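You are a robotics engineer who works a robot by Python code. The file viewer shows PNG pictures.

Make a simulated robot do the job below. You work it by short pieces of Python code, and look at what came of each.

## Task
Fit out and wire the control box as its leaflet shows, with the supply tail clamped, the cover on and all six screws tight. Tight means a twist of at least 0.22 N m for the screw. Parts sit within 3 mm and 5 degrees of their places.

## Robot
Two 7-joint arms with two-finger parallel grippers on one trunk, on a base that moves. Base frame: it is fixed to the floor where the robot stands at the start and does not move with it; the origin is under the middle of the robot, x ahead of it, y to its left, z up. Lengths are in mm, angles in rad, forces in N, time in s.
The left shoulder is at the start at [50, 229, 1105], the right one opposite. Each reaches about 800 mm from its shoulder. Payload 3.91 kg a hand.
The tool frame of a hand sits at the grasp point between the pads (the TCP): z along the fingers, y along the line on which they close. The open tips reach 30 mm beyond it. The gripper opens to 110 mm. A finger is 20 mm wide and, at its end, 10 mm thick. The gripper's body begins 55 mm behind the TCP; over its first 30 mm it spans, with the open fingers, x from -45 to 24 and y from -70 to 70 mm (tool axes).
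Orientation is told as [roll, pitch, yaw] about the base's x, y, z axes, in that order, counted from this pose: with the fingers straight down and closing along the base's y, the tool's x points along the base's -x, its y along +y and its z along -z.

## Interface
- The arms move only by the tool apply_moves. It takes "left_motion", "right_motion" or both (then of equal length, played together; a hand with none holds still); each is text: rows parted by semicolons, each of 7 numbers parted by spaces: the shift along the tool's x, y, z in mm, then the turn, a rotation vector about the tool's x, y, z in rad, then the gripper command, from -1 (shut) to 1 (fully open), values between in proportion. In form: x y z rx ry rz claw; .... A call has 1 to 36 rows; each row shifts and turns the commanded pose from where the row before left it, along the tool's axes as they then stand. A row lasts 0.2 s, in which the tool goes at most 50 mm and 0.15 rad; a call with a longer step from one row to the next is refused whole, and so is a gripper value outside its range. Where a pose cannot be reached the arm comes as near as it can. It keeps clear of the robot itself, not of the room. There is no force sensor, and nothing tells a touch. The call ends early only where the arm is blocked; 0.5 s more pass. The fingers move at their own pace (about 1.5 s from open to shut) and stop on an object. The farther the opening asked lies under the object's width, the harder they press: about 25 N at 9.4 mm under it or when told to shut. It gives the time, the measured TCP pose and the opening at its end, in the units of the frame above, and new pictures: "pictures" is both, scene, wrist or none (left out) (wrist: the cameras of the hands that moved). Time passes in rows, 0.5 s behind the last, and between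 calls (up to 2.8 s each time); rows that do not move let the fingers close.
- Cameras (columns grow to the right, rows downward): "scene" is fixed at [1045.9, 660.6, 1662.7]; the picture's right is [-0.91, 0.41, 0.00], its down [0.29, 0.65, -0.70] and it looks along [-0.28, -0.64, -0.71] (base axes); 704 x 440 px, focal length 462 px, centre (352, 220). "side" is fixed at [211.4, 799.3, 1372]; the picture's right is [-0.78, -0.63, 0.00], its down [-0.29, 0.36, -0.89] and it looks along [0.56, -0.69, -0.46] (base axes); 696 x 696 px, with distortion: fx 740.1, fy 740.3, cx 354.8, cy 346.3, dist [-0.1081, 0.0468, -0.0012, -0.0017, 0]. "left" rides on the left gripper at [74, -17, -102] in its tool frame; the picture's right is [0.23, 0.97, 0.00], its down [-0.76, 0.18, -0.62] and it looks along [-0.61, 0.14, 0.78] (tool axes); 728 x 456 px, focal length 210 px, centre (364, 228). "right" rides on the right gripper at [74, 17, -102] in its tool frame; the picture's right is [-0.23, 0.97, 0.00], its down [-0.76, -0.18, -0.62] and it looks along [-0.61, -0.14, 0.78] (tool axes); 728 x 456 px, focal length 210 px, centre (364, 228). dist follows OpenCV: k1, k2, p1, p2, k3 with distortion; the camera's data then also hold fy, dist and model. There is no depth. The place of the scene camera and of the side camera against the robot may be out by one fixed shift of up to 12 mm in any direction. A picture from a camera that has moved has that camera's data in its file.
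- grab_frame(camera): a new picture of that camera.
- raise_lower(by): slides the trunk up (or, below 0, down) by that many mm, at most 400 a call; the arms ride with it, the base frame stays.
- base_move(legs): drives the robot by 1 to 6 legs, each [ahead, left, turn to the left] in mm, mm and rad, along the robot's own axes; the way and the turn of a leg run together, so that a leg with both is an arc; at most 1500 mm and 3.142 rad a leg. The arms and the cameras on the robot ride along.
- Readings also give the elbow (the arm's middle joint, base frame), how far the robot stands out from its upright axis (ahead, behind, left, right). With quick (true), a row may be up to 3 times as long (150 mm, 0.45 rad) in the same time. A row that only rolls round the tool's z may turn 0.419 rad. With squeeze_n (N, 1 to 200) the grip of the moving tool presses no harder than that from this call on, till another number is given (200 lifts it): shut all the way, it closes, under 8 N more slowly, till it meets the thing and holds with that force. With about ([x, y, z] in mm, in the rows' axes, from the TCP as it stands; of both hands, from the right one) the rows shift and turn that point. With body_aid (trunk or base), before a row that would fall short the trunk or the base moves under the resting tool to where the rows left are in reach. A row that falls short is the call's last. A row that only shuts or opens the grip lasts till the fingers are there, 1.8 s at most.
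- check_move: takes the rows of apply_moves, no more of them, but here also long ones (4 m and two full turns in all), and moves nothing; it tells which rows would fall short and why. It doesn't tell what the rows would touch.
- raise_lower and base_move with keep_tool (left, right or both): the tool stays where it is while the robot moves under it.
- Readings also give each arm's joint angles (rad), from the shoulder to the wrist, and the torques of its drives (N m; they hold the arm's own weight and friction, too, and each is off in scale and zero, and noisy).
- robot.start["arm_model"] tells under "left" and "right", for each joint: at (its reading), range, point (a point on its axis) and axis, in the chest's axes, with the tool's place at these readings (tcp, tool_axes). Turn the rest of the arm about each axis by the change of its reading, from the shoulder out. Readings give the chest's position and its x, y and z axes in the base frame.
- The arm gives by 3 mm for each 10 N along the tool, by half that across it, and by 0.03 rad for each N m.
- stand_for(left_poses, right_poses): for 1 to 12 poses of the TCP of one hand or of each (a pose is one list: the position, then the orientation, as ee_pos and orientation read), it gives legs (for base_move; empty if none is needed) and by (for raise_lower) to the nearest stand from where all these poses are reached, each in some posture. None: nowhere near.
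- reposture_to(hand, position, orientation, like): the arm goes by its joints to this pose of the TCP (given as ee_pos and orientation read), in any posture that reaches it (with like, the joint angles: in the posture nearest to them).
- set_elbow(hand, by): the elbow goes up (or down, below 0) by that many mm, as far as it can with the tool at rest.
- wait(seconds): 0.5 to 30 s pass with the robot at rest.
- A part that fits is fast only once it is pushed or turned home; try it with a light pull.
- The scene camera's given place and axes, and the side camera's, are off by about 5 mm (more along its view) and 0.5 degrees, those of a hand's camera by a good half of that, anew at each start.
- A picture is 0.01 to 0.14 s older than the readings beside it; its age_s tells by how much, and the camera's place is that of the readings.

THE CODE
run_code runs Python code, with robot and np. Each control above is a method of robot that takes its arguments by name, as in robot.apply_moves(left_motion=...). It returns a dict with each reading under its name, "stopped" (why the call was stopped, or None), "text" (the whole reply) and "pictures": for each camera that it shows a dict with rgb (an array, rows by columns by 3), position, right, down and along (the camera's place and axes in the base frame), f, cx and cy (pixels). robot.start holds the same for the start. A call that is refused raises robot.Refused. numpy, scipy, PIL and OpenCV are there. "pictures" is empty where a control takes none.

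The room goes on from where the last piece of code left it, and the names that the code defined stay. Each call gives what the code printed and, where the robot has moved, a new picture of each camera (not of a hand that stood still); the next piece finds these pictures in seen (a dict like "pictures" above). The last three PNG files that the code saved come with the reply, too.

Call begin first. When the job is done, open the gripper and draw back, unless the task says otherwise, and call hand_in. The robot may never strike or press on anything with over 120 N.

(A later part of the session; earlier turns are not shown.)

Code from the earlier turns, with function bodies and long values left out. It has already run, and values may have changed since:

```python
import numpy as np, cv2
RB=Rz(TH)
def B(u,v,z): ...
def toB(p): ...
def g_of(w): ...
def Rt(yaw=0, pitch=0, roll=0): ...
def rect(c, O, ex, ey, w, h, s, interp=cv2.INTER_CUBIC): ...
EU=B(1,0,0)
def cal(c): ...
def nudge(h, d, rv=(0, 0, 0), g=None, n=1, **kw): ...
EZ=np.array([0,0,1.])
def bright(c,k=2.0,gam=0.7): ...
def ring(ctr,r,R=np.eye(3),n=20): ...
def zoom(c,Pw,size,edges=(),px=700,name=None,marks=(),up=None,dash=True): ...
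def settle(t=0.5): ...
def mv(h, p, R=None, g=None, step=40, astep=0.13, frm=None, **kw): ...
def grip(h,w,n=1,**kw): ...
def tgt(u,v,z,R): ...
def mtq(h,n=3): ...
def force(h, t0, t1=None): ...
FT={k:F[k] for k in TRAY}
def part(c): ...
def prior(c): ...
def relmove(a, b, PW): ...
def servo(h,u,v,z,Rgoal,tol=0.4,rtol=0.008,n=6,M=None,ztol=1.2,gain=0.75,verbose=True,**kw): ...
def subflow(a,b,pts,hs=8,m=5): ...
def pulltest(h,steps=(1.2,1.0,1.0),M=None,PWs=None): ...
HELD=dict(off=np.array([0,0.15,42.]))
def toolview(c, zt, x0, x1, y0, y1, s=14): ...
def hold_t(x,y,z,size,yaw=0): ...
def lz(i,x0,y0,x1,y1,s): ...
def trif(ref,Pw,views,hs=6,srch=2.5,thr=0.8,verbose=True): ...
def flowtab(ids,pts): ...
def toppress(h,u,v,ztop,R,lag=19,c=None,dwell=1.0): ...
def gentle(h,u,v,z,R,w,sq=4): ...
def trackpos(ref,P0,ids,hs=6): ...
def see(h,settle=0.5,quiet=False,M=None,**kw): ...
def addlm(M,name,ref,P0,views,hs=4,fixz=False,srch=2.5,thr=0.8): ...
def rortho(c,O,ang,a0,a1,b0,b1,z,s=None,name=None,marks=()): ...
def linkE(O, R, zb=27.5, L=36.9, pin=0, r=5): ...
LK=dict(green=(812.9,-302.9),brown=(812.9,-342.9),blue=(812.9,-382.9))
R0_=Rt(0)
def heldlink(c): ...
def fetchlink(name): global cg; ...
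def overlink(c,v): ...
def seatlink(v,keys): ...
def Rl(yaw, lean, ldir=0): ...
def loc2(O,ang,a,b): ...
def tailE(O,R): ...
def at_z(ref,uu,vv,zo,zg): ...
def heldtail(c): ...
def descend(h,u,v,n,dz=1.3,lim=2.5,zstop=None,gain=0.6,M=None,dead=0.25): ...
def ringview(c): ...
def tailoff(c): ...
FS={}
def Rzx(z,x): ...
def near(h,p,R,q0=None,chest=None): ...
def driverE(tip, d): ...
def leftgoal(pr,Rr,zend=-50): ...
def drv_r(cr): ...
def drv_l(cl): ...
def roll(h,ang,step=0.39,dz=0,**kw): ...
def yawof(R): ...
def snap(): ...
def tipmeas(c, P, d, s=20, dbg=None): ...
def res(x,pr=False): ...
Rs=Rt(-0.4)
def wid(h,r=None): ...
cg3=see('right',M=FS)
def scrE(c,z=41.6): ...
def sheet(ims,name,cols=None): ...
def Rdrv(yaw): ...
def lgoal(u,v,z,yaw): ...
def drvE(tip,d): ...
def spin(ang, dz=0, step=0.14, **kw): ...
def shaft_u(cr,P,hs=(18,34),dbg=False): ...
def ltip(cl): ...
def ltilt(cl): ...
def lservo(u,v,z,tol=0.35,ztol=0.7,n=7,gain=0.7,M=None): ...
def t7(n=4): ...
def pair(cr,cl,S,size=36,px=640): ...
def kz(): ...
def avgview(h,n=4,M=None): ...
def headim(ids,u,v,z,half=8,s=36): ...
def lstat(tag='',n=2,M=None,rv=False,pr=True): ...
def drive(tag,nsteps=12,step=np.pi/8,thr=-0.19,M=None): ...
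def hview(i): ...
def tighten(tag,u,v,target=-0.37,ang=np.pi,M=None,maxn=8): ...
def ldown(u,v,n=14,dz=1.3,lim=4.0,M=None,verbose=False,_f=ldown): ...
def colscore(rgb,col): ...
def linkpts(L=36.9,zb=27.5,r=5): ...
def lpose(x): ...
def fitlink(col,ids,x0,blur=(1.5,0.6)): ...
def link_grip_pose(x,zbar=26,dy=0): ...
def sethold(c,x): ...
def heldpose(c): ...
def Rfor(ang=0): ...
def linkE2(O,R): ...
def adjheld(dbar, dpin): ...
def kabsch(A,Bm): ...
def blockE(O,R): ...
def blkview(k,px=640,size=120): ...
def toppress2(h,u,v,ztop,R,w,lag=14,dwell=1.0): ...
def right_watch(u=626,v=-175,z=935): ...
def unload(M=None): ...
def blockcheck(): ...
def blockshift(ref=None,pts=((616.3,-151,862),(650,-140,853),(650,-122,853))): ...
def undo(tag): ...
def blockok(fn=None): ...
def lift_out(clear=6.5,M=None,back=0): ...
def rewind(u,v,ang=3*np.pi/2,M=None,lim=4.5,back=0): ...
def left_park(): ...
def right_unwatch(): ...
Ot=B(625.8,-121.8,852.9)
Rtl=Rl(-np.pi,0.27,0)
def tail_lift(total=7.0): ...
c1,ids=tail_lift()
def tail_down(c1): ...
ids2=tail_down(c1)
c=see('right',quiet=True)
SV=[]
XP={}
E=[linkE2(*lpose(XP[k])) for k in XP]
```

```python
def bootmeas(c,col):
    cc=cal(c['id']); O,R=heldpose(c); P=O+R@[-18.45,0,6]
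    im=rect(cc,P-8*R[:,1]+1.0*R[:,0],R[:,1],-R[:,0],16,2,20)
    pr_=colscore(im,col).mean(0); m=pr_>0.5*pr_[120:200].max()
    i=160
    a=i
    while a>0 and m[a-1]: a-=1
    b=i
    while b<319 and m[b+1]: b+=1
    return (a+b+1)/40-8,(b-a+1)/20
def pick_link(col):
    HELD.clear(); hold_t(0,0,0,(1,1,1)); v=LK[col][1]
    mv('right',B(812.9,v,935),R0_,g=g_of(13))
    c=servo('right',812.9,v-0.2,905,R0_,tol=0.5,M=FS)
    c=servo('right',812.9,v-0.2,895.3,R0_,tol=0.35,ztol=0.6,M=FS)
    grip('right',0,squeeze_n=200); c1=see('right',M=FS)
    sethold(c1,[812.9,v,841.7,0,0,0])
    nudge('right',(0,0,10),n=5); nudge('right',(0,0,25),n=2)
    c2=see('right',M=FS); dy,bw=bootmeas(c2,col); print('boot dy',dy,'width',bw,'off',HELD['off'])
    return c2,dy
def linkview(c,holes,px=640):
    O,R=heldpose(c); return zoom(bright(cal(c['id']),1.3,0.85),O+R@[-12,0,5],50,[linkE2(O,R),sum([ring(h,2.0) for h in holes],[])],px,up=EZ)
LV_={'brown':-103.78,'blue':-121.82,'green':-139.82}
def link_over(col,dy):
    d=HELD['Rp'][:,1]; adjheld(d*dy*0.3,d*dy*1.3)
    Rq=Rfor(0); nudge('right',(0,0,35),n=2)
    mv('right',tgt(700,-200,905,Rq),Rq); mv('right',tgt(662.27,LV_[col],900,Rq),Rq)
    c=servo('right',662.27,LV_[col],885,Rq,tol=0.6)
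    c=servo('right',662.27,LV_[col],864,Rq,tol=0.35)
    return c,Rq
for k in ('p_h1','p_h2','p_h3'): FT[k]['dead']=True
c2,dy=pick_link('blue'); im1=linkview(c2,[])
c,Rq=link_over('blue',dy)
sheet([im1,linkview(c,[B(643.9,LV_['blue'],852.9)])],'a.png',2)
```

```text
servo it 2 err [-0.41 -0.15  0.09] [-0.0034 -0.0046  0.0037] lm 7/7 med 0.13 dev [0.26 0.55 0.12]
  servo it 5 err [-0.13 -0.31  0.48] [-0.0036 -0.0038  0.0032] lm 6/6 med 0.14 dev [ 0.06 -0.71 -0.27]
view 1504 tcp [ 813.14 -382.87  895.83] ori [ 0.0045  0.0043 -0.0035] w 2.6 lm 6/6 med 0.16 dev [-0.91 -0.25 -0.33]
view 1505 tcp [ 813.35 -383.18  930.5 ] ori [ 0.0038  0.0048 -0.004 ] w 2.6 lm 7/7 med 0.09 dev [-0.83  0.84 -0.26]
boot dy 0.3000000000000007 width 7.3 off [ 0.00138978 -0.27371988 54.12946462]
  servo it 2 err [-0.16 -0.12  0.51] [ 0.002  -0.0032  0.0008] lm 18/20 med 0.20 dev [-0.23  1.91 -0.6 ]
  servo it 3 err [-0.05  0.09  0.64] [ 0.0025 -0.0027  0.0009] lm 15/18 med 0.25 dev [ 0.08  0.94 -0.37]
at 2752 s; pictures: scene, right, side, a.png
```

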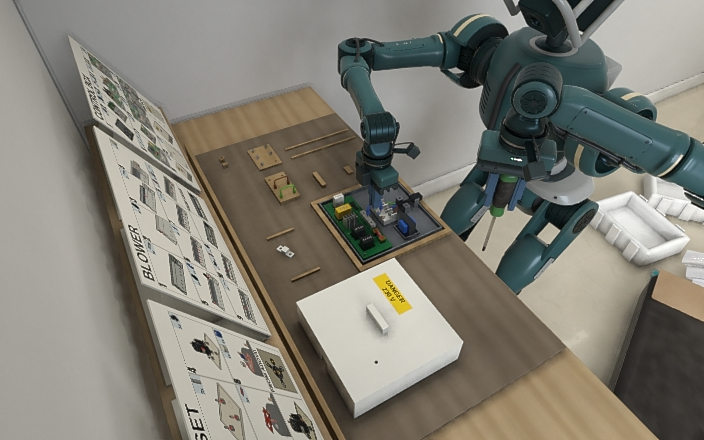

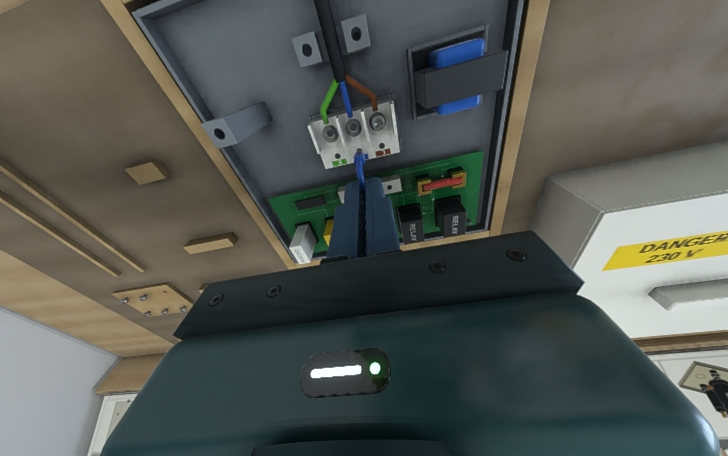

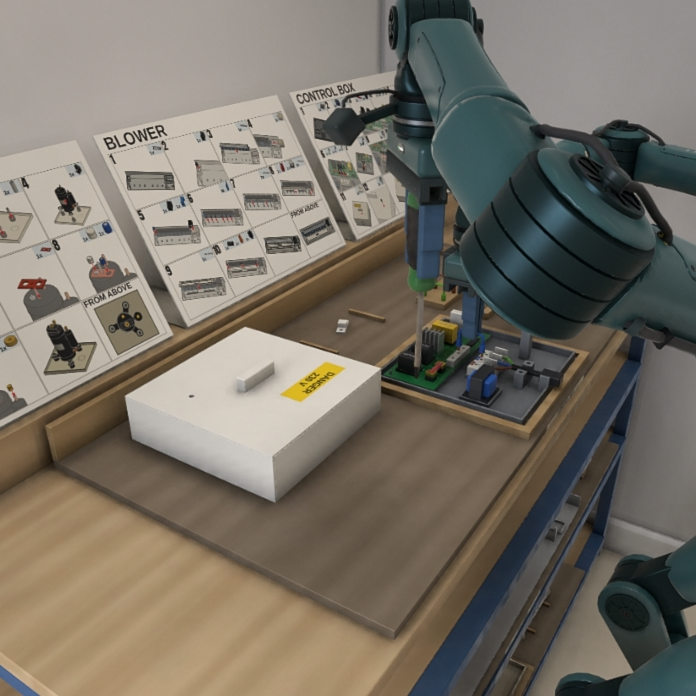

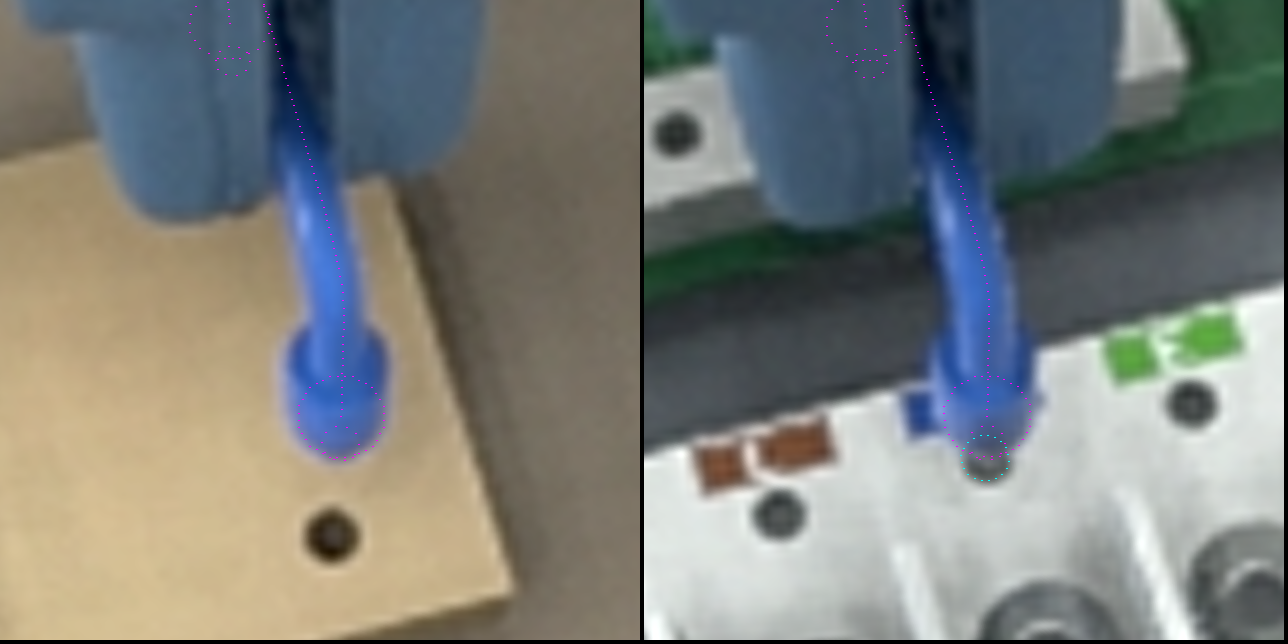

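```python
def link_in(col,Rq,du=0,dv=0):
    v=LV_[col]
    c=servo('right',662.27+du,v+dv,860.6,Rq,tol=0.25,ztol=0.7,n=7)
    c=descend('right',662.27+du,v+dv,9,dz=1.3,lim=2.2,zstop=851.0)
    return c
def link_finish(col):
    nudge('right',(0,0,1.0)); grip('right',9); settle(0.5); nudge('right',(0,0,14),n=4)
    HELD.clear(); hold_t(0,0,0,(1,1,1))
    toppress('right',662.27,LV_[col],882.0,R0_,lag=14)
    nudge('right',(0,0,15),n=2,g=g_of(30)); return see('right')
c=link_in('blue',Rq); print(part(c))
ims=[linkview(c,[B(643.9,LV_['blue'],852.9)])]
if part(c)[2]<853.5:
    c=link_finish('blue')
    ims.append(zoom(bright(cal(c['id']),1.3,0.85),B(660,-121.8,865),70,[linkE2(B(662.27,LV_['blue'],851.9),RB)],640,up=EZ))
sheet(ims,'a.png',2)
```

```text
servo it 1 err [-0.05 -0.06 -0.22] [ 0.004  -0.002   0.0009] lm 15/18 med 0.23 dev [0.19 1.27 0.57]
cmd -1.3 lag 0.2 part [ 661.89 -122.72  859.73] ori [-0.007  0.008 -0.005] F [-0.6 -0.8  0.2] lm 15/18
cmd -2.6 lag -0.1 part [ 662.8  -121.37  858.15] ori [-0.008  0.007 -0.004] F [ 0.7  0.2 -0.6] lm 15/18
cmd -3.9 lag 0.2 part [ 661.97 -121.22  857.22] ori [-0.008  0.008 -0.004] F [-0.4  0.1  0. ] lm 15/18
cmd -5.2 lag 0.5 part [ 662.01 -121.34  856.15] ori [-0.008  0.008 -0.004] F [ 0.1 -0.  -0.1] lm 16/19
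cmd -6.5 lag 0.7 part [ 662.89 -121.85  855.05] ori [-0.008  0.007 -0.004] F [ 0.1  0.2 -0.3] lm 15/18
cmd -7.8 lag -0.1 part [ 662.91 -121.89  853.02] ori [-0.008  0.007 -0.004] F [ 0.4 -0.2 -0.5] lm 14/17
cmd -9.1 lag 0.2 part [ 662.38 -122.22  851.92] ori [-0.007  0.005 -0.005] F [ 1.8 -0.  -0.1] lm 15/18
cmd -10.4 lag 1.5 part [ 662.37 -122.23  851.93] ori [-0.008  0.005 -0.005] F [ 1.7 -1.9  2.7] lm 15/18
cmd -11.7 lag 2.7 part [ 662.39 -122.23  851.9 ] ori [-0.008  0.005 -0.005] F [ 2.5 -2.   5.7] lm 15/18
[ 662.38585892 -122.23462375  851.89578681]
  pressed: tip-31.8 at [ 662.15 -122.2   881.  ] F [-4.2 -4.6 27.4]
view 1529 tcp [ 662.55 -122.21  936.45] ori [ 0.     -0.     -0.0049] w 30.1 lm 15/18 med 0.20 dev [ 0.08  1.42 -0.52]
at 2776 s; pictures: scene, right, side, a.png
```

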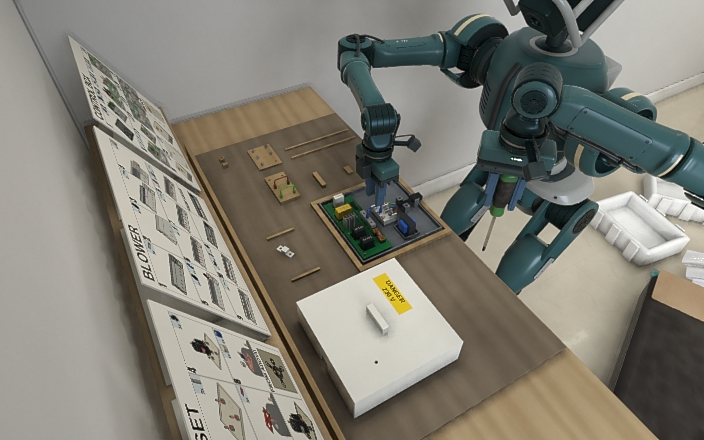

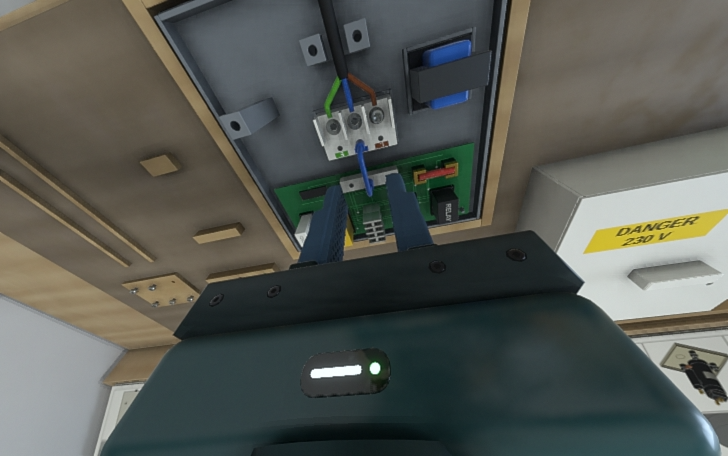

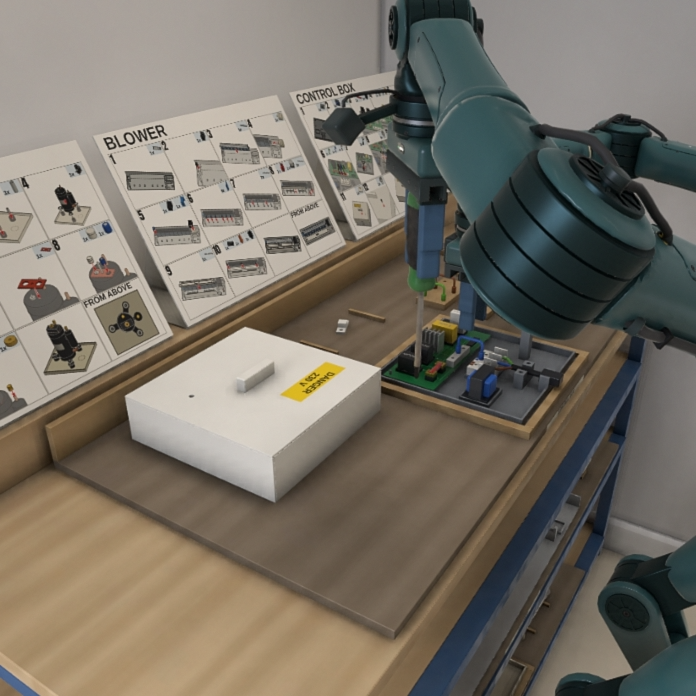

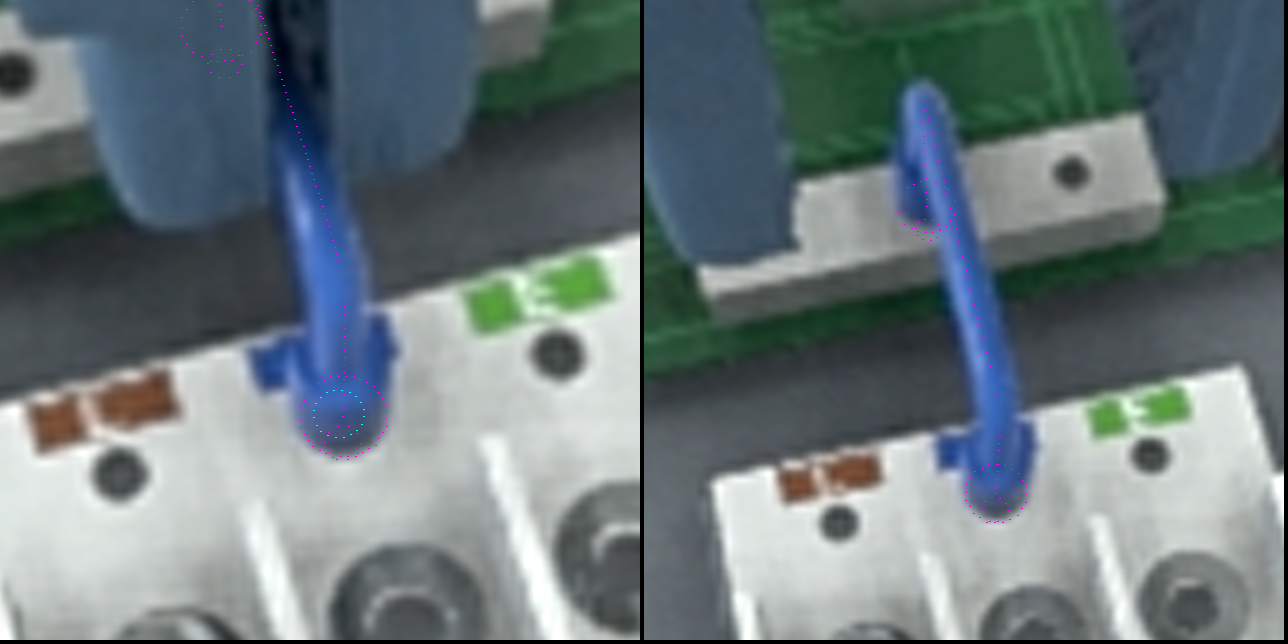

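```python
mv('right',B(740,-240,950),R0_)
c2,dy=pick_link('brown'); im1=linkview(c2,[])
if abs(dy)>1.2: dy=0; print('dy ignored')
c,Rq=link_over('brown',dy)
sheet([im1,linkview(c,[B(643.9,LV_['brown'],852.9)])],'a.png',2)
```

```text
servo it 2 err [ 0.43  0.21 -0.16] [-0.0018 -0.0027 -0.0035] lm 6/6 med 0.15 dev [-0.17 -1.01 -0.13]
  servo it 3 err [ 0.14 -0.27  0.05] [-0.002  -0.0021 -0.0034] lm 6/6 med 0.10 dev [ 0.36 -0.23  0.08]
view 1537 tcp [ 812.79 -342.82  895.24] ori [0.0019 0.002  0.0036] w 2.4 lm 7/7 med 0.09 dev [ 0.4  -0.22  0.08]
view 1538 tcp [ 811.55 -342.4   931.05] ori [0.0022 0.0026 0.0036] w 2.4 lm 8/8 med 0.09 dev [-0.53 -0.04 -0.6 ]
boot dy 0.05000000000000071 width 7.7 off [-0.21073098 -0.18457566 53.54315428]
  servo it 3 err [-0.04  0.05 -0.65] [-0.0026 -0.0022  0.0003] lm 19/20 med 0.19 dev [-1.51  1.55  0.37]
  servo it 2 err [-0.22 -0.24  0.09] [-0.0011 -0.0019  0.0005] lm 20/21 med 0.25 dev [-0.56  0.81 -0.31]
at 2800 s; pictures: scene, right, side, a.png
```

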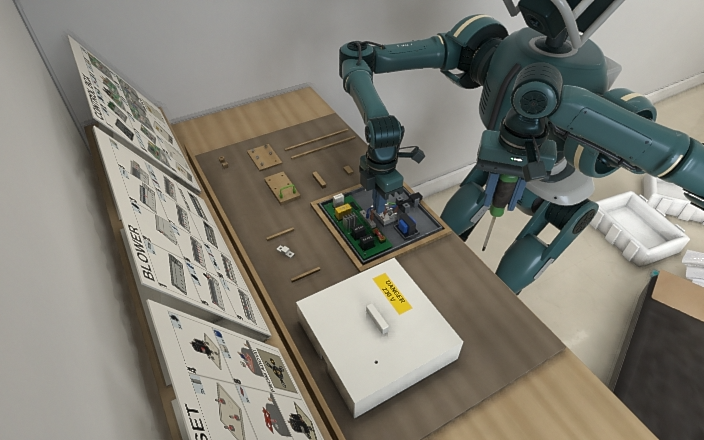

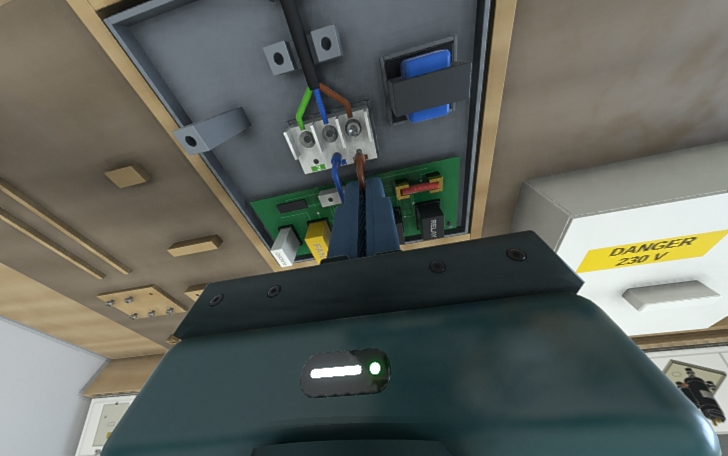

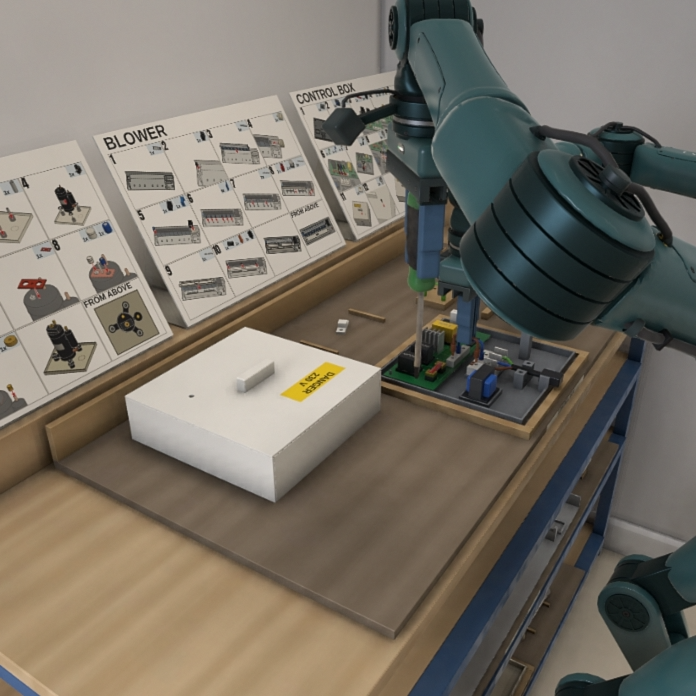

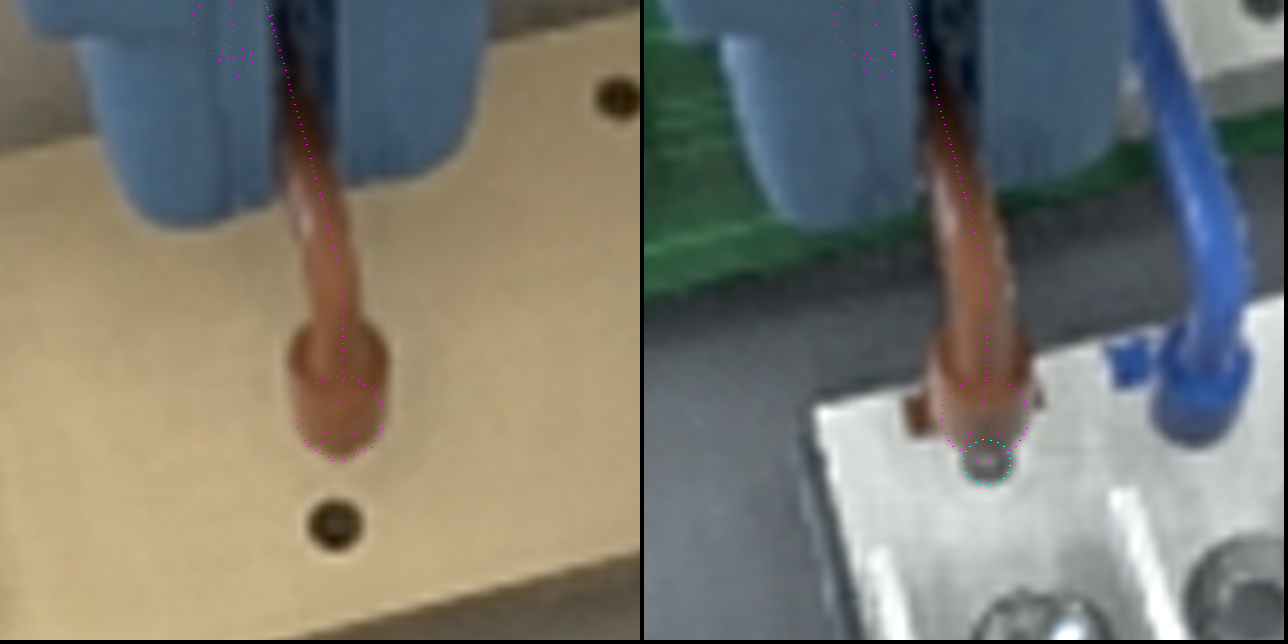

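```python
c=link_in('brown',Rq); print(part(c))
ims=[linkview(c,[B(643.9,LV_['brown'],852.9)])]
if part(c)[2]<853.5:
    c=link_finish('brown')
    ims.append(zoom(bright(cal(c['id']),1.3,0.85),B(660,-115,865),70,[linkE2(B(662.27,LV_[k],851.9),RB) for k in ('blue','brown')],640,up=EZ))
    mv('right',B(740,-240,950),R0_)
    c2,dy=pick_link('green'); ims.append(linkview(c2,[]))
    if abs(dy)>1.2: dy=0; print('dy ignored')
    c,Rq=link_over('green',dy); ims.append(linkview(c,[B(643.9,LV_['green'],852.9)]))
sheet(ims,'a.png',2)
```

```text
servo it 6 err [-0.29 -0.25 -0.03] [-0.0006 -0.0017  0.0003] lm 18/20 med 0.18 dev [-0.67  0.96 -0.87]
cmd -1.3 lag 0.2 part [ 662.59 -103.57  859.53] ori [0.002 0.004 0.003] F [ 0.1 -0.6 -0.5] lm 18/20
cmd -2.6 lag -0.4 part [ 661.9  -103.37  857.69] ori [0.001 0.004 0.003] F [-0.4  0.2 -0.1] lm 18/20
cmd -3.9 lag -0.1 part [ 662.53 -103.73  856.68] ori [0.002 0.005 0.003] F [-0.3  1.  -0.3] lm 19/20
cmd -5.2 lag 0.2 part [ 662.17 -104.47  855.64] ori [0.002 0.004 0.003] F [0.1 0.2 0. ] lm 19/20
cmd -6.5 lag 0.4 part [ 661.52 -104.11  854.53] ori [0.001 0.003 0.003] F [ 0.4 -1.5 -0.2] lm 19/20
cmd -7.8 lag 0.6 part [ 661.55 -104.01  853.48] ori [0.001 0.004 0.003] F [ 0.8  0.6 -0.6] lm 18/19
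cmd -9.1 lag 0.5 part [ 662.   -103.5   852.01] ori [0.002 0.004 0.003] F [ 1.1  1.1 -0.5] lm 21/21
cmd -10.4 lag 1.7 part [ 662.31 -103.84  851.91] ori [0.003 0.005 0.003] F [-1.2  0.2  2.4] lm 18/19
cmd -11.7 lag 3.0 part [ 662.32 -103.9   851.94] ori [0.002 0.003 0.003] F [-0.7 -0.3  4.3] lm 18/19
[ 662.32465087 -103.90185166  851.93885434]
  pressed: tip-31.8 at [ 662.12 -102.65  880.98] F [-3.8 -1.5 26.8]
view 1568 tcp [ 662.39 -103.03  936.16] ori [-0.0012 -0.0008  0.0009] w 30.1 lm 17/18 med 0.27 dev [-0.43  0.55 -0.43]
  servo it 2 err [0.14 0.15 0.28] [-0.0006  0.0013 -0.0019] lm 5/5 med 0.10 dev [-0.39 -1.22  0.1 ]
  servo it 5 err [ 0.27  0.37 -0.09] [-0.0014  0.0009 -0.0017] lm 5/5 med 0.12 dev [ 0.1  -0.93 -0.74]
view 1579 tcp [ 813.04 -303.04  895.34] ori [ 0.0015 -0.0009  0.0019] w 2.9 lm 5/5 med 0.07 dev [ 0.06 -0.97 -0.79]
view 1580 tcp [ 812.58 -302.84  930.63] ori [ 0.0005 -0.0023  0.0016] w 2.9 lm 6/6 med 0.14 dev [ 0.7  -0.72  0.  ]
boot dy 0.07499999999999929 width 9.35 off [ 0.1909434   0.0662996  53.64069826]
  servo it 3 err [ 0.2  -0.12  0.38] [-0.0024 -0.0029 -0.0014] lm 17/20 med 0.11 dev [-1.27 -0.09 -0.46]
  servo it 3 err [ 0.08 -0.28 -0.21] [-0.0033 -0.0024 -0.0022] lm 15/18 med 0.21 dev [-0.73  1.65 -0.34]
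at 2856 s; pictures: scene, right, side, a.png
```

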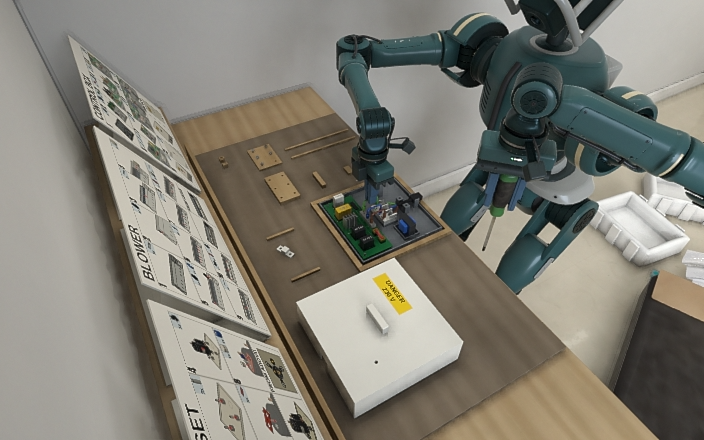

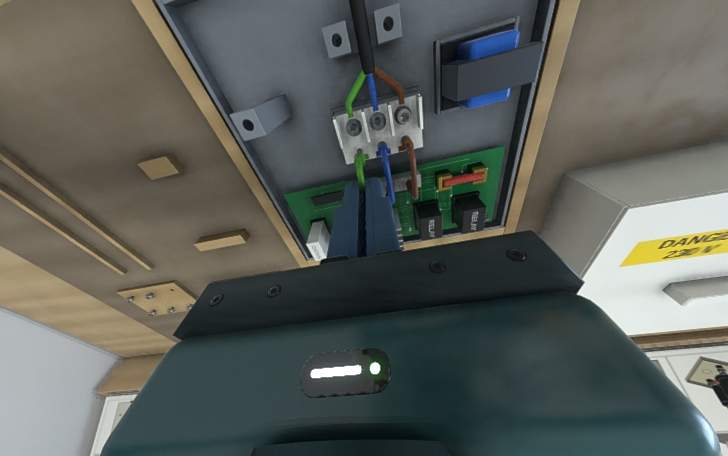

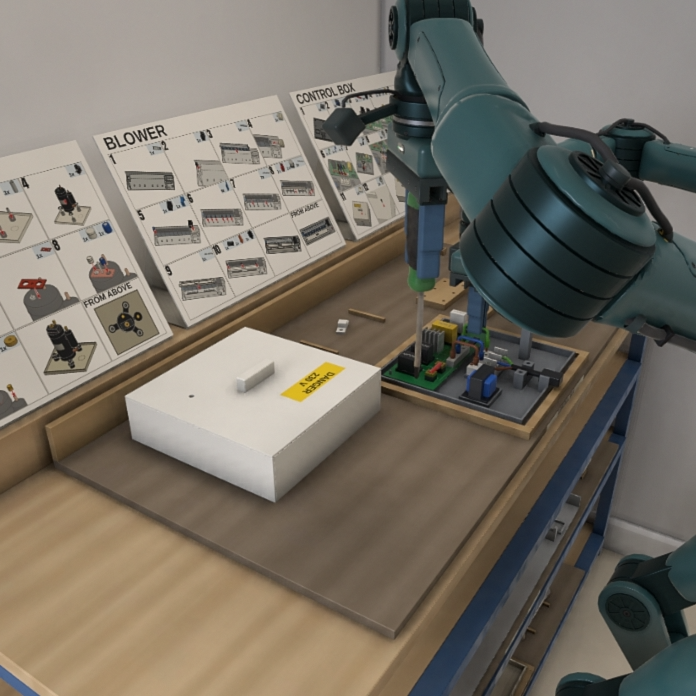

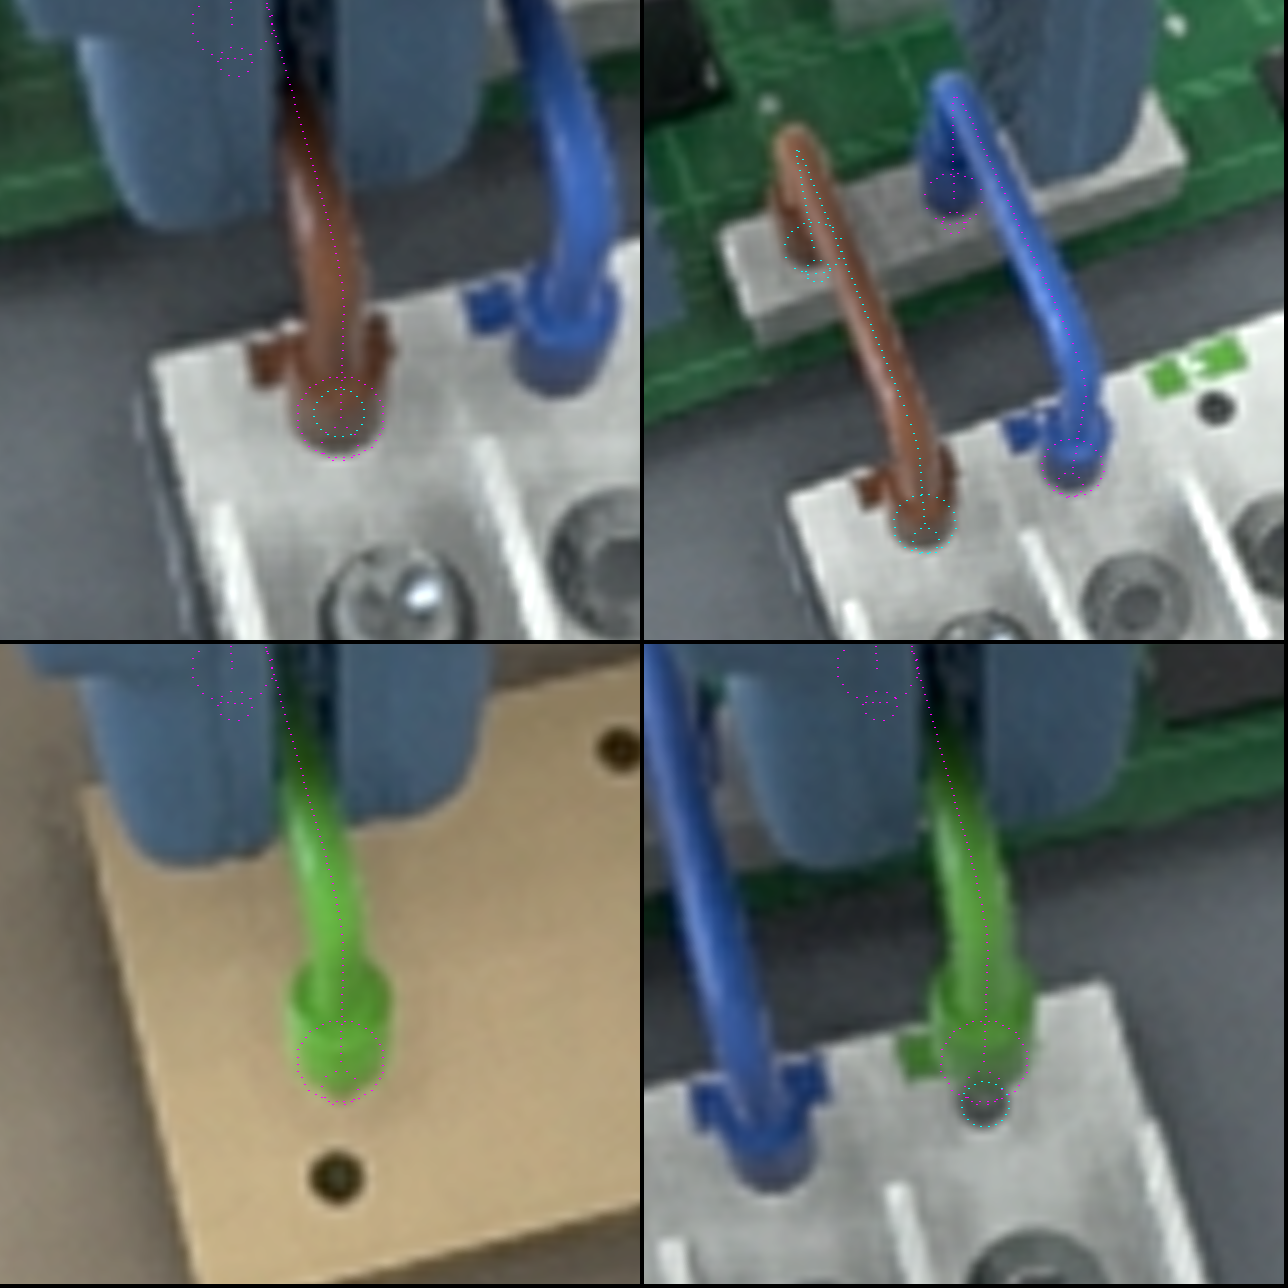

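```python
c=link_in('green',Rq,du=-0.15); print(part(c))
ims=[linkview(c,[B(643.9,LV_['green'],852.9)])]
if part(c)[2]<853.5:
    c=link_finish('green')
    E=[linkE(B(662.27,LV_[k],852.5),RB) for k in LV_]
    mv('right',B(662,-121,940),R0_,g=g_of(80)); c=see('right')
    ims.append(zoom(bright(cal(c['id']),1.3,0.85),B(655,-121,865),80,E,640,up=EZ))
    mv('right',B(655,-110,940),Rt(-1.3)); c=see('right')
    ims.append(zoom(bright(cal(c['id']),1.3,0.85),B(655,-121,865),80,E,640,up=EZ))
sheet(ims,'a.png',3)
```

```text
servo it 6 err [0.1  0.29 0.14] [-0.0023 -0.003  -0.0011] lm 15/19 med 0.23 dev [-0.15  0.96 -0.67]
cmd -1.3 lag 0.3 part [ 662.39 -139.61  859.41] ori [0.002 0.002 0.003] F [ 1.   1.7 -0.8] lm 14/17
cmd -2.6 lag 0.5 part [ 662.33 -139.66  858.35] ori [0.002 0.003 0.003] F [ 0.5 -0.1 -0.1] lm 16/18
cmd -3.9 lag 0.5 part [ 662.43 -139.81  857.02] ori [0.003 0.005 0.004] F [-1.1  2.3 -0.4] lm 15/18
cmd -5.2 lag 0.9 part [ 662.37 -139.93  856.09] ori [0.002 0.003 0.003] F [-0.5  0.5  0.2] lm 16/19
cmd -6.5 lag 0.8 part [ 662.33 -139.85  854.7 ] ori [0.001 0.002 0.004] F [ 0.3  0.5 -0.1] lm 16/18
cmd -7.8 lag 0.5 part [ 662.31 -139.88  853.12] ori [0.002 0.002 0.003] F [ 0.3  0.  -0.3] lm 16/18
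cmd -9.1 lag 0.5 part [ 661.95 -139.47  851.87] ori [0.003 0.001 0.004] F [ 1.2  1.9 -0.1] lm 15/18
cmd -10.4 lag 1.8 part [ 661.95 -139.52  851.87] ori [0.002 0.001 0.003] F [0.6 0.5 1.9] lm 15/18
cmd -11.7 lag 3.1 part [ 661.96 -139.58  851.85] ori [ 0.001 -0.     0.003] F [ 0.4 -0.2  5.7] lm 15/18
[ 661.96179601 -139.58079393  851.84957852]
  pressed: tip-31.8 at [ 662.32 -139.74  881.06] F [-6.4 -3.9 25.6]
view 1611 tcp [ 663.01 -139.95  935.72] ori [-0.0049  0.003  -0.0062] w 30.0 lm 16/19 med 0.13 dev [-1.21  0.52  0.13]
view 1612 tcp [ 659.77 -121.12  939.91] ori [ 0.0018 -0.      0.0039] w 80.3 lm 14/16 med 0.16 dev [-0.34  0.54 -0.31]
view 1613 tcp [ 654.7  -109.66  938.84] ori [-0.0022  0.0015 -1.3035] w 80.3 lm 20/21 med 0.18 dev [-1.    0.77 -0.75]
at 2890 s; pictures: scene, right, side, a.png
```

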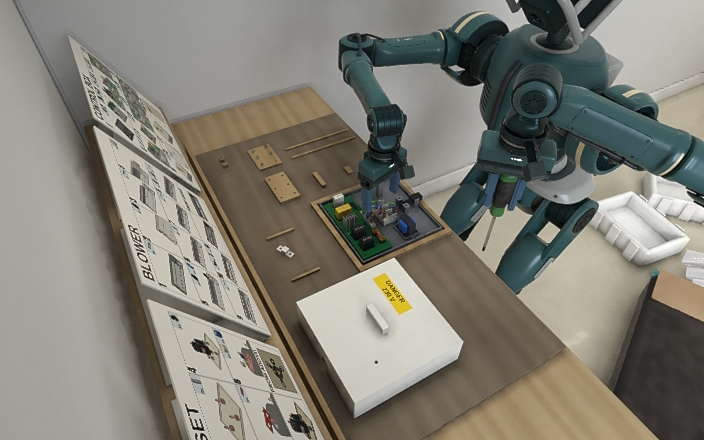

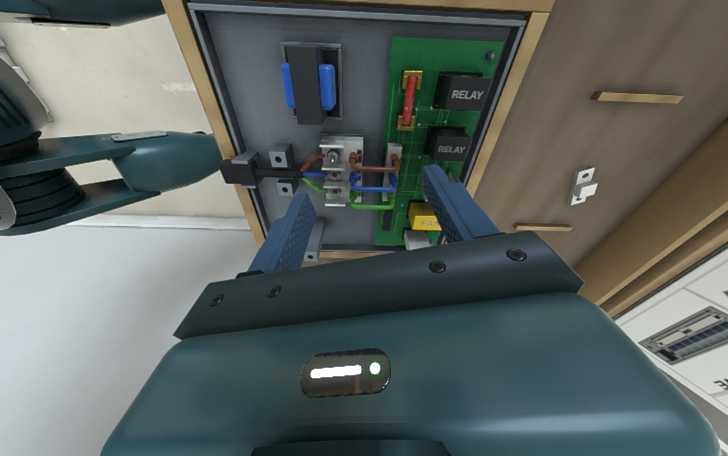

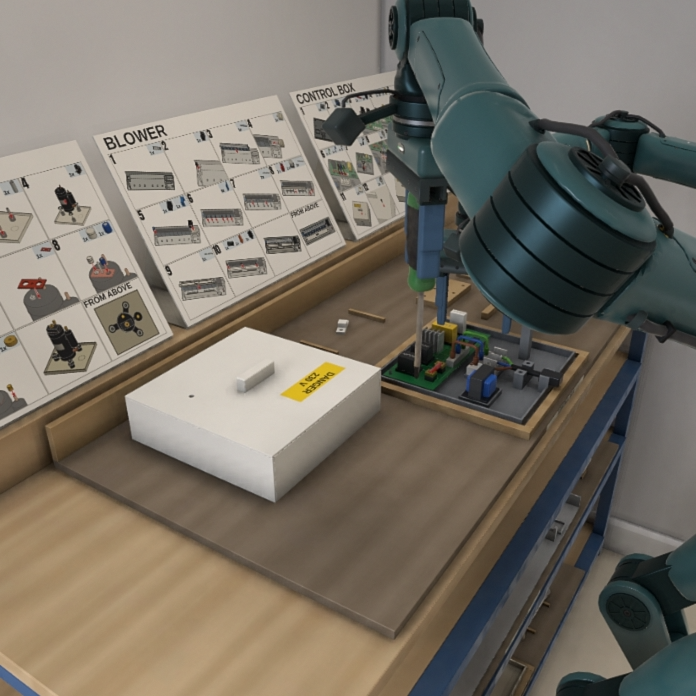

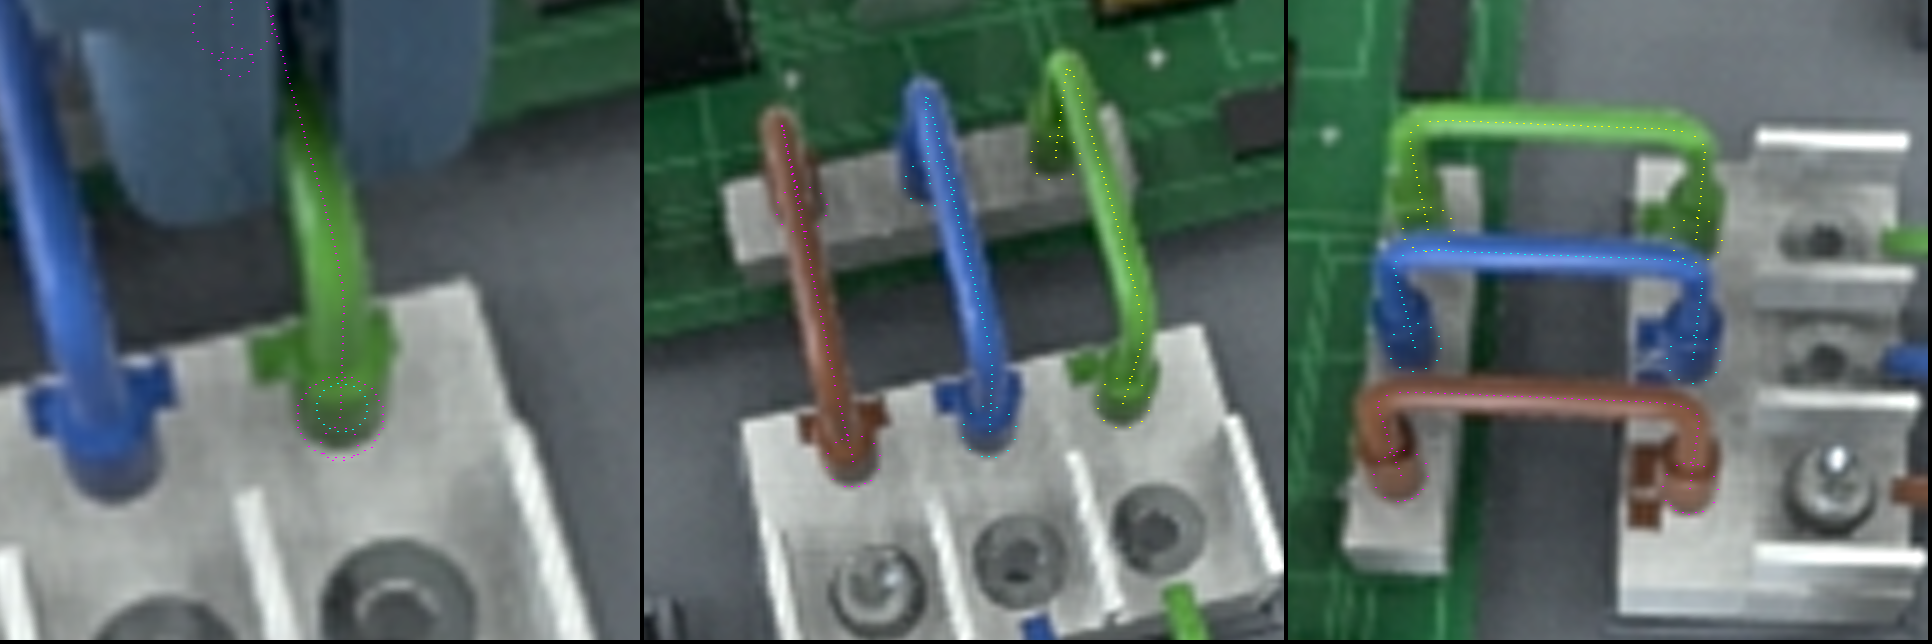

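```python
HELD.clear(); hold_t(0,0,0,(1,1,1))
mv('right',B(560,-122,950),Rt(-np.pi),g=g_of(30))
mv('right',B(517.5,-122.1,915),Rtl)
c=servo('right',517.5,-122.1,898,Rtl,tol=0.6)
c1,ids=tail_lift(7.3)
settle(2.0)
ids2=tail_down(c1)
sheet([zoom(bright(cal(i),1.3,0.85),B(612,-121.8,855),75,[tailE(Ot,RB)],640,up=EU) for i in [ids[0],ids[-1],ids2[-1]]],'a.png',3)
```

```text
servo it 5 err [-0.17  0.31  0.11] [-0.002  -0.0036 -0.0019] lm 7/9 med 0.17 dev [-0.67  0.88 -0.53]
  servo it 1 err [-0.32 -0.04 -0.24] [-0.0023 -0.0031 -0.001 ] lm 7/9 med 0.19 dev [-0.45  1.19 -0.17]
view 1622 tcp [ 517.86 -122.1   881.73] ori [-0.0025  0.2666 -3.1413] w 19.3 lm 7/9 med 0.23 dev [-0.41  1.25 -0.14]
dz 1.4 d [0.1 0.1 1.4] block [[0.1, 0.0], [0.1, 0.1]] F [-0.3  0.6 -0.4]
dz 2.3 d [0.1 0.  2.3] block [[0.0, -0.0], [0.0, 0.0]] F [-0.5  0.7 -0.5]
dz 4.3 d [-0.7  0.5  4.3] block [[0.0, -0.0], [0.0, -0.0]] F [-0.2 -0.8  0.3]
dz 5.7 d [-0.1 -0.5  5.7] block [[0.1, -0.1], [0.0, 0.1]] F [-0.5  0.  -0.1]
dz 7.5 d [-0.1 -0.5  7.5] block [[0.1, -0.1], [0.1, 0.0]] F [-0.3  0.6 -0.2]
cmd -1.3 lag -0.4 part [ 517.79 -122.58  887.52] ori [-0.002  0.266 -3.141] F [ 0.7 -0.3 -0.6] lm 7/9 m
cmd -2.6 lag -0.8 part [ 518.35 -121.7   885.83] ori [-0.002  0.266 -3.14 ] F [ 0.1  0.8 -0.6] lm 7/9 m
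cmd -3.9 lag -0.7 part [ 517.86 -122.56  884.64] ori [-0.002  0.266 -3.14 ] F [ 0.3 -0.6 -0.1] lm 7/9 m
cmd -5.2 lag -0.5 part [ 517.87 -122.54  883.58] ori [-0.002  0.266 -3.141] F [ 0.9  0.3 -0.5] lm 8/9 m
cmd -6.5 lag -0.5 part [ 517.9  -122.4   882.26] ori [-0.002  0.267 -3.141] F [ 0.9  0.2 -0.7] lm 7/9 m
cmd -7.8 lag 0.2 part [ 517.89 -122.46  881.63] ori [-0.003  0.268 -3.141] F [ 0.9 -0.1  1. ] lm 7/9 m
view 1635 tcp [ 517.92 -122.37  880.67] ori [-0.0026  0.2682 -3.1415] w 28.3 lm 7/8 med 0.21 dev [-1.32  1.35 -0.91]
view 1636 tcp [ 514.73 -122.4   911.34] ori [-0.0019  0.2687 -3.1406] w 28.3 lm 7/9 med 0.21 dev [-0.84  1.42 -0.53]
at 2924 s; pictures: scene, right, side, a.png
```

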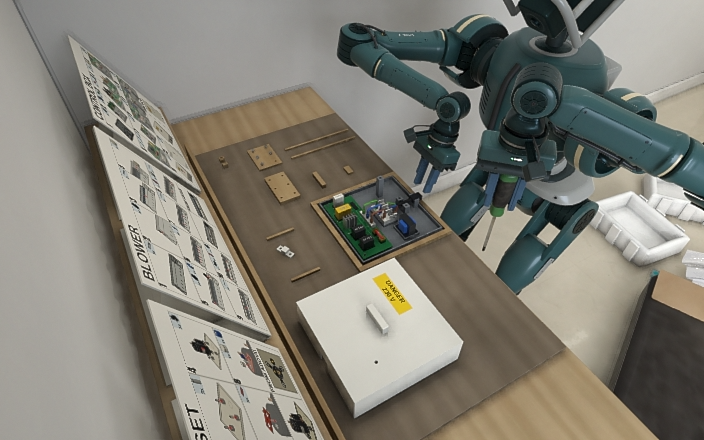

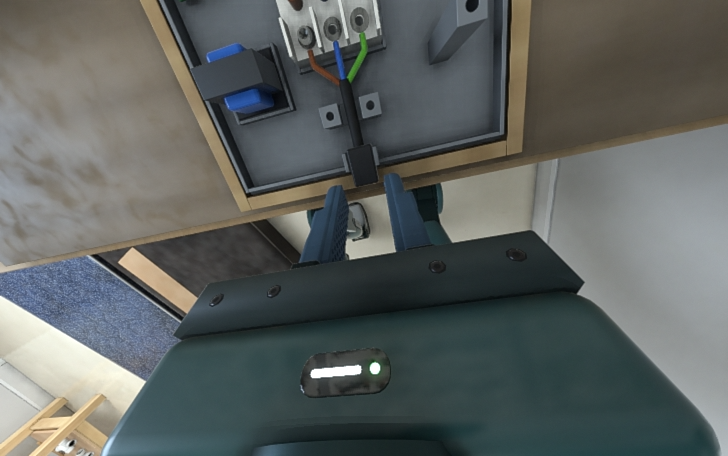

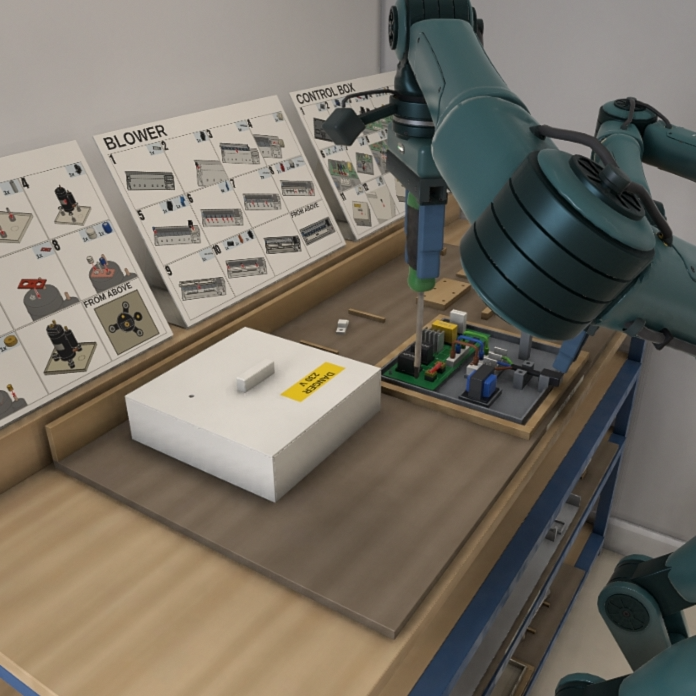

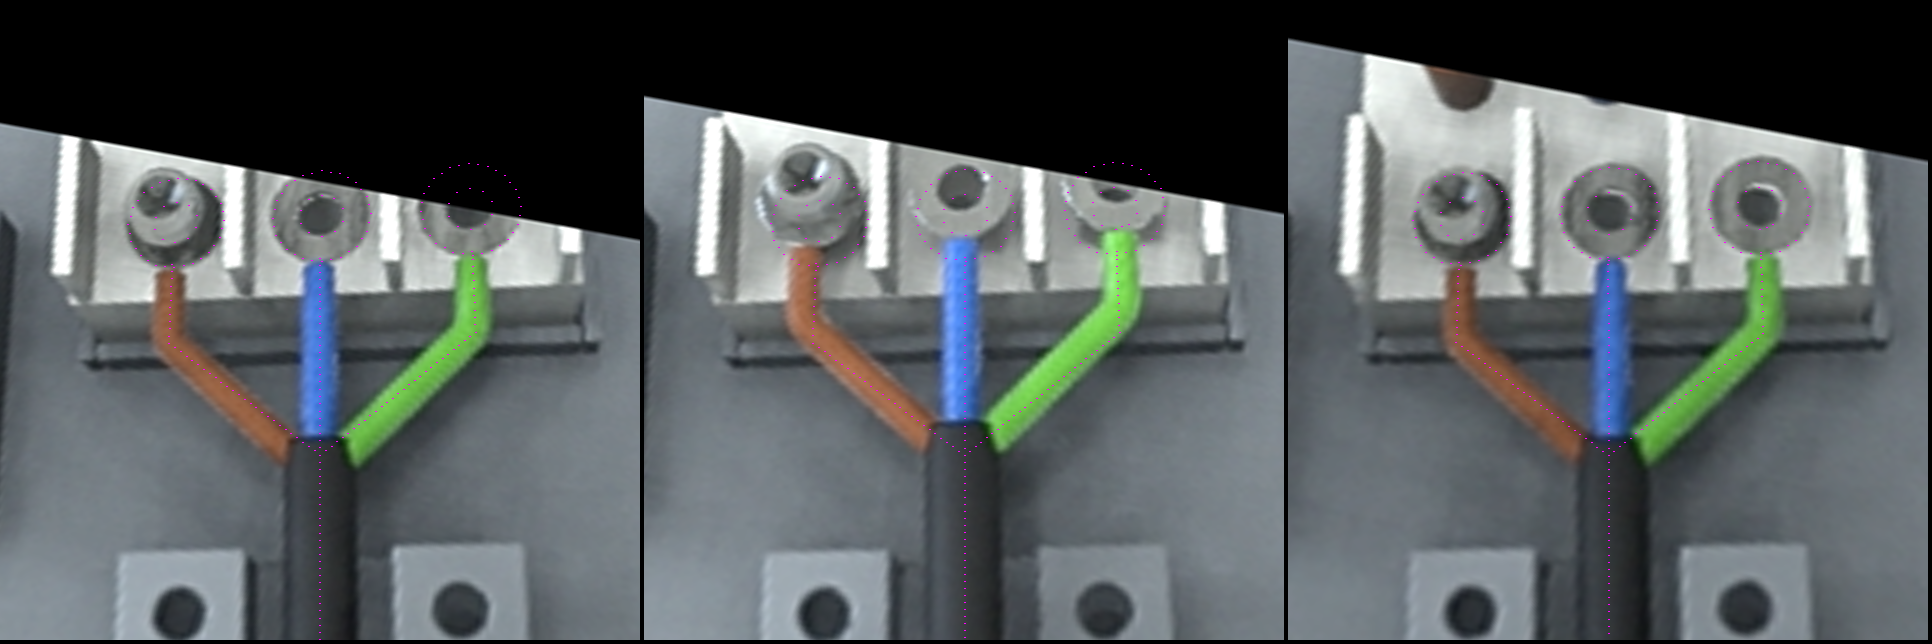

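```python
for k in ('h1','h2','h4','h5'): FS[k]['dead']=False
def pick_screw(u,v,R=None):
    R=Rs if R is None else R
    HELD.clear(); hold_t(0,0,0,(1,1,1))
    mv('right',B(u,v,925),R,g=g_of(16))
    c=servo('right',u-0.2,v-0.35,882,R,tol=0.5,M=FS,n=5)
    c0=servo('right',u-0.2,v-0.35,872.6,R,tol=0.35,ztol=0.4,M=FS,n=8)
    grip('right',0,squeeze_n=15); c1=see('right',M=FS)
    nudge('right',(0,0,5),n=3); nudge('right',(0,0,25),n=3); c2=see('right',M=FS)
    zt=toB(c1['tcp'])[2]-831.0
    hold_t(0,0.15,zt,(5,5,1)); print('tip z in tool',round(zt,2))
    return [toolview(bright(cal(k['id']),1.6,0.8),29,-12,16,-14,14,17) for k in (c0,c1,c2,cg3)]
mv('right',B(560,-122,950),Rt(-np.pi))
mv('right',B(680,-300,960),Rt(-1.5))
ims=pick_screw(783.6,-492.4)
sheet(ims,'a.png',4)
```

```text
servo it 2 err [ 0.37 -0.24 -0.57] [-0.0011 -0.0017 -0.0029] lm 9/10 med 0.12 dev [-0.   -0.1  -0.39]
  servo it 6 err [ 0.18 -0.1  -0.35] [-0.0006 -0.0021 -0.0025] lm 9/10 med 0.06 dev [ 0.47  0.06 -0.  ]
view 1647 tcp [ 783.27 -492.64  872.99] ori [-0.0008  0.0021 -0.3977] w 7.7 lm 9/10 med 0.07 dev [0.44 0.13 0.02]
view 1648 tcp [ 783.64 -492.24  903.08] ori [-0.0001  0.0021 -0.3977] w 7.7 lm 10/10 med 0.06 dev [-0.32  0.36  0.02]
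tip z in tool 41.99
at 2945 s; pictures: scene, right, side, a.png
```

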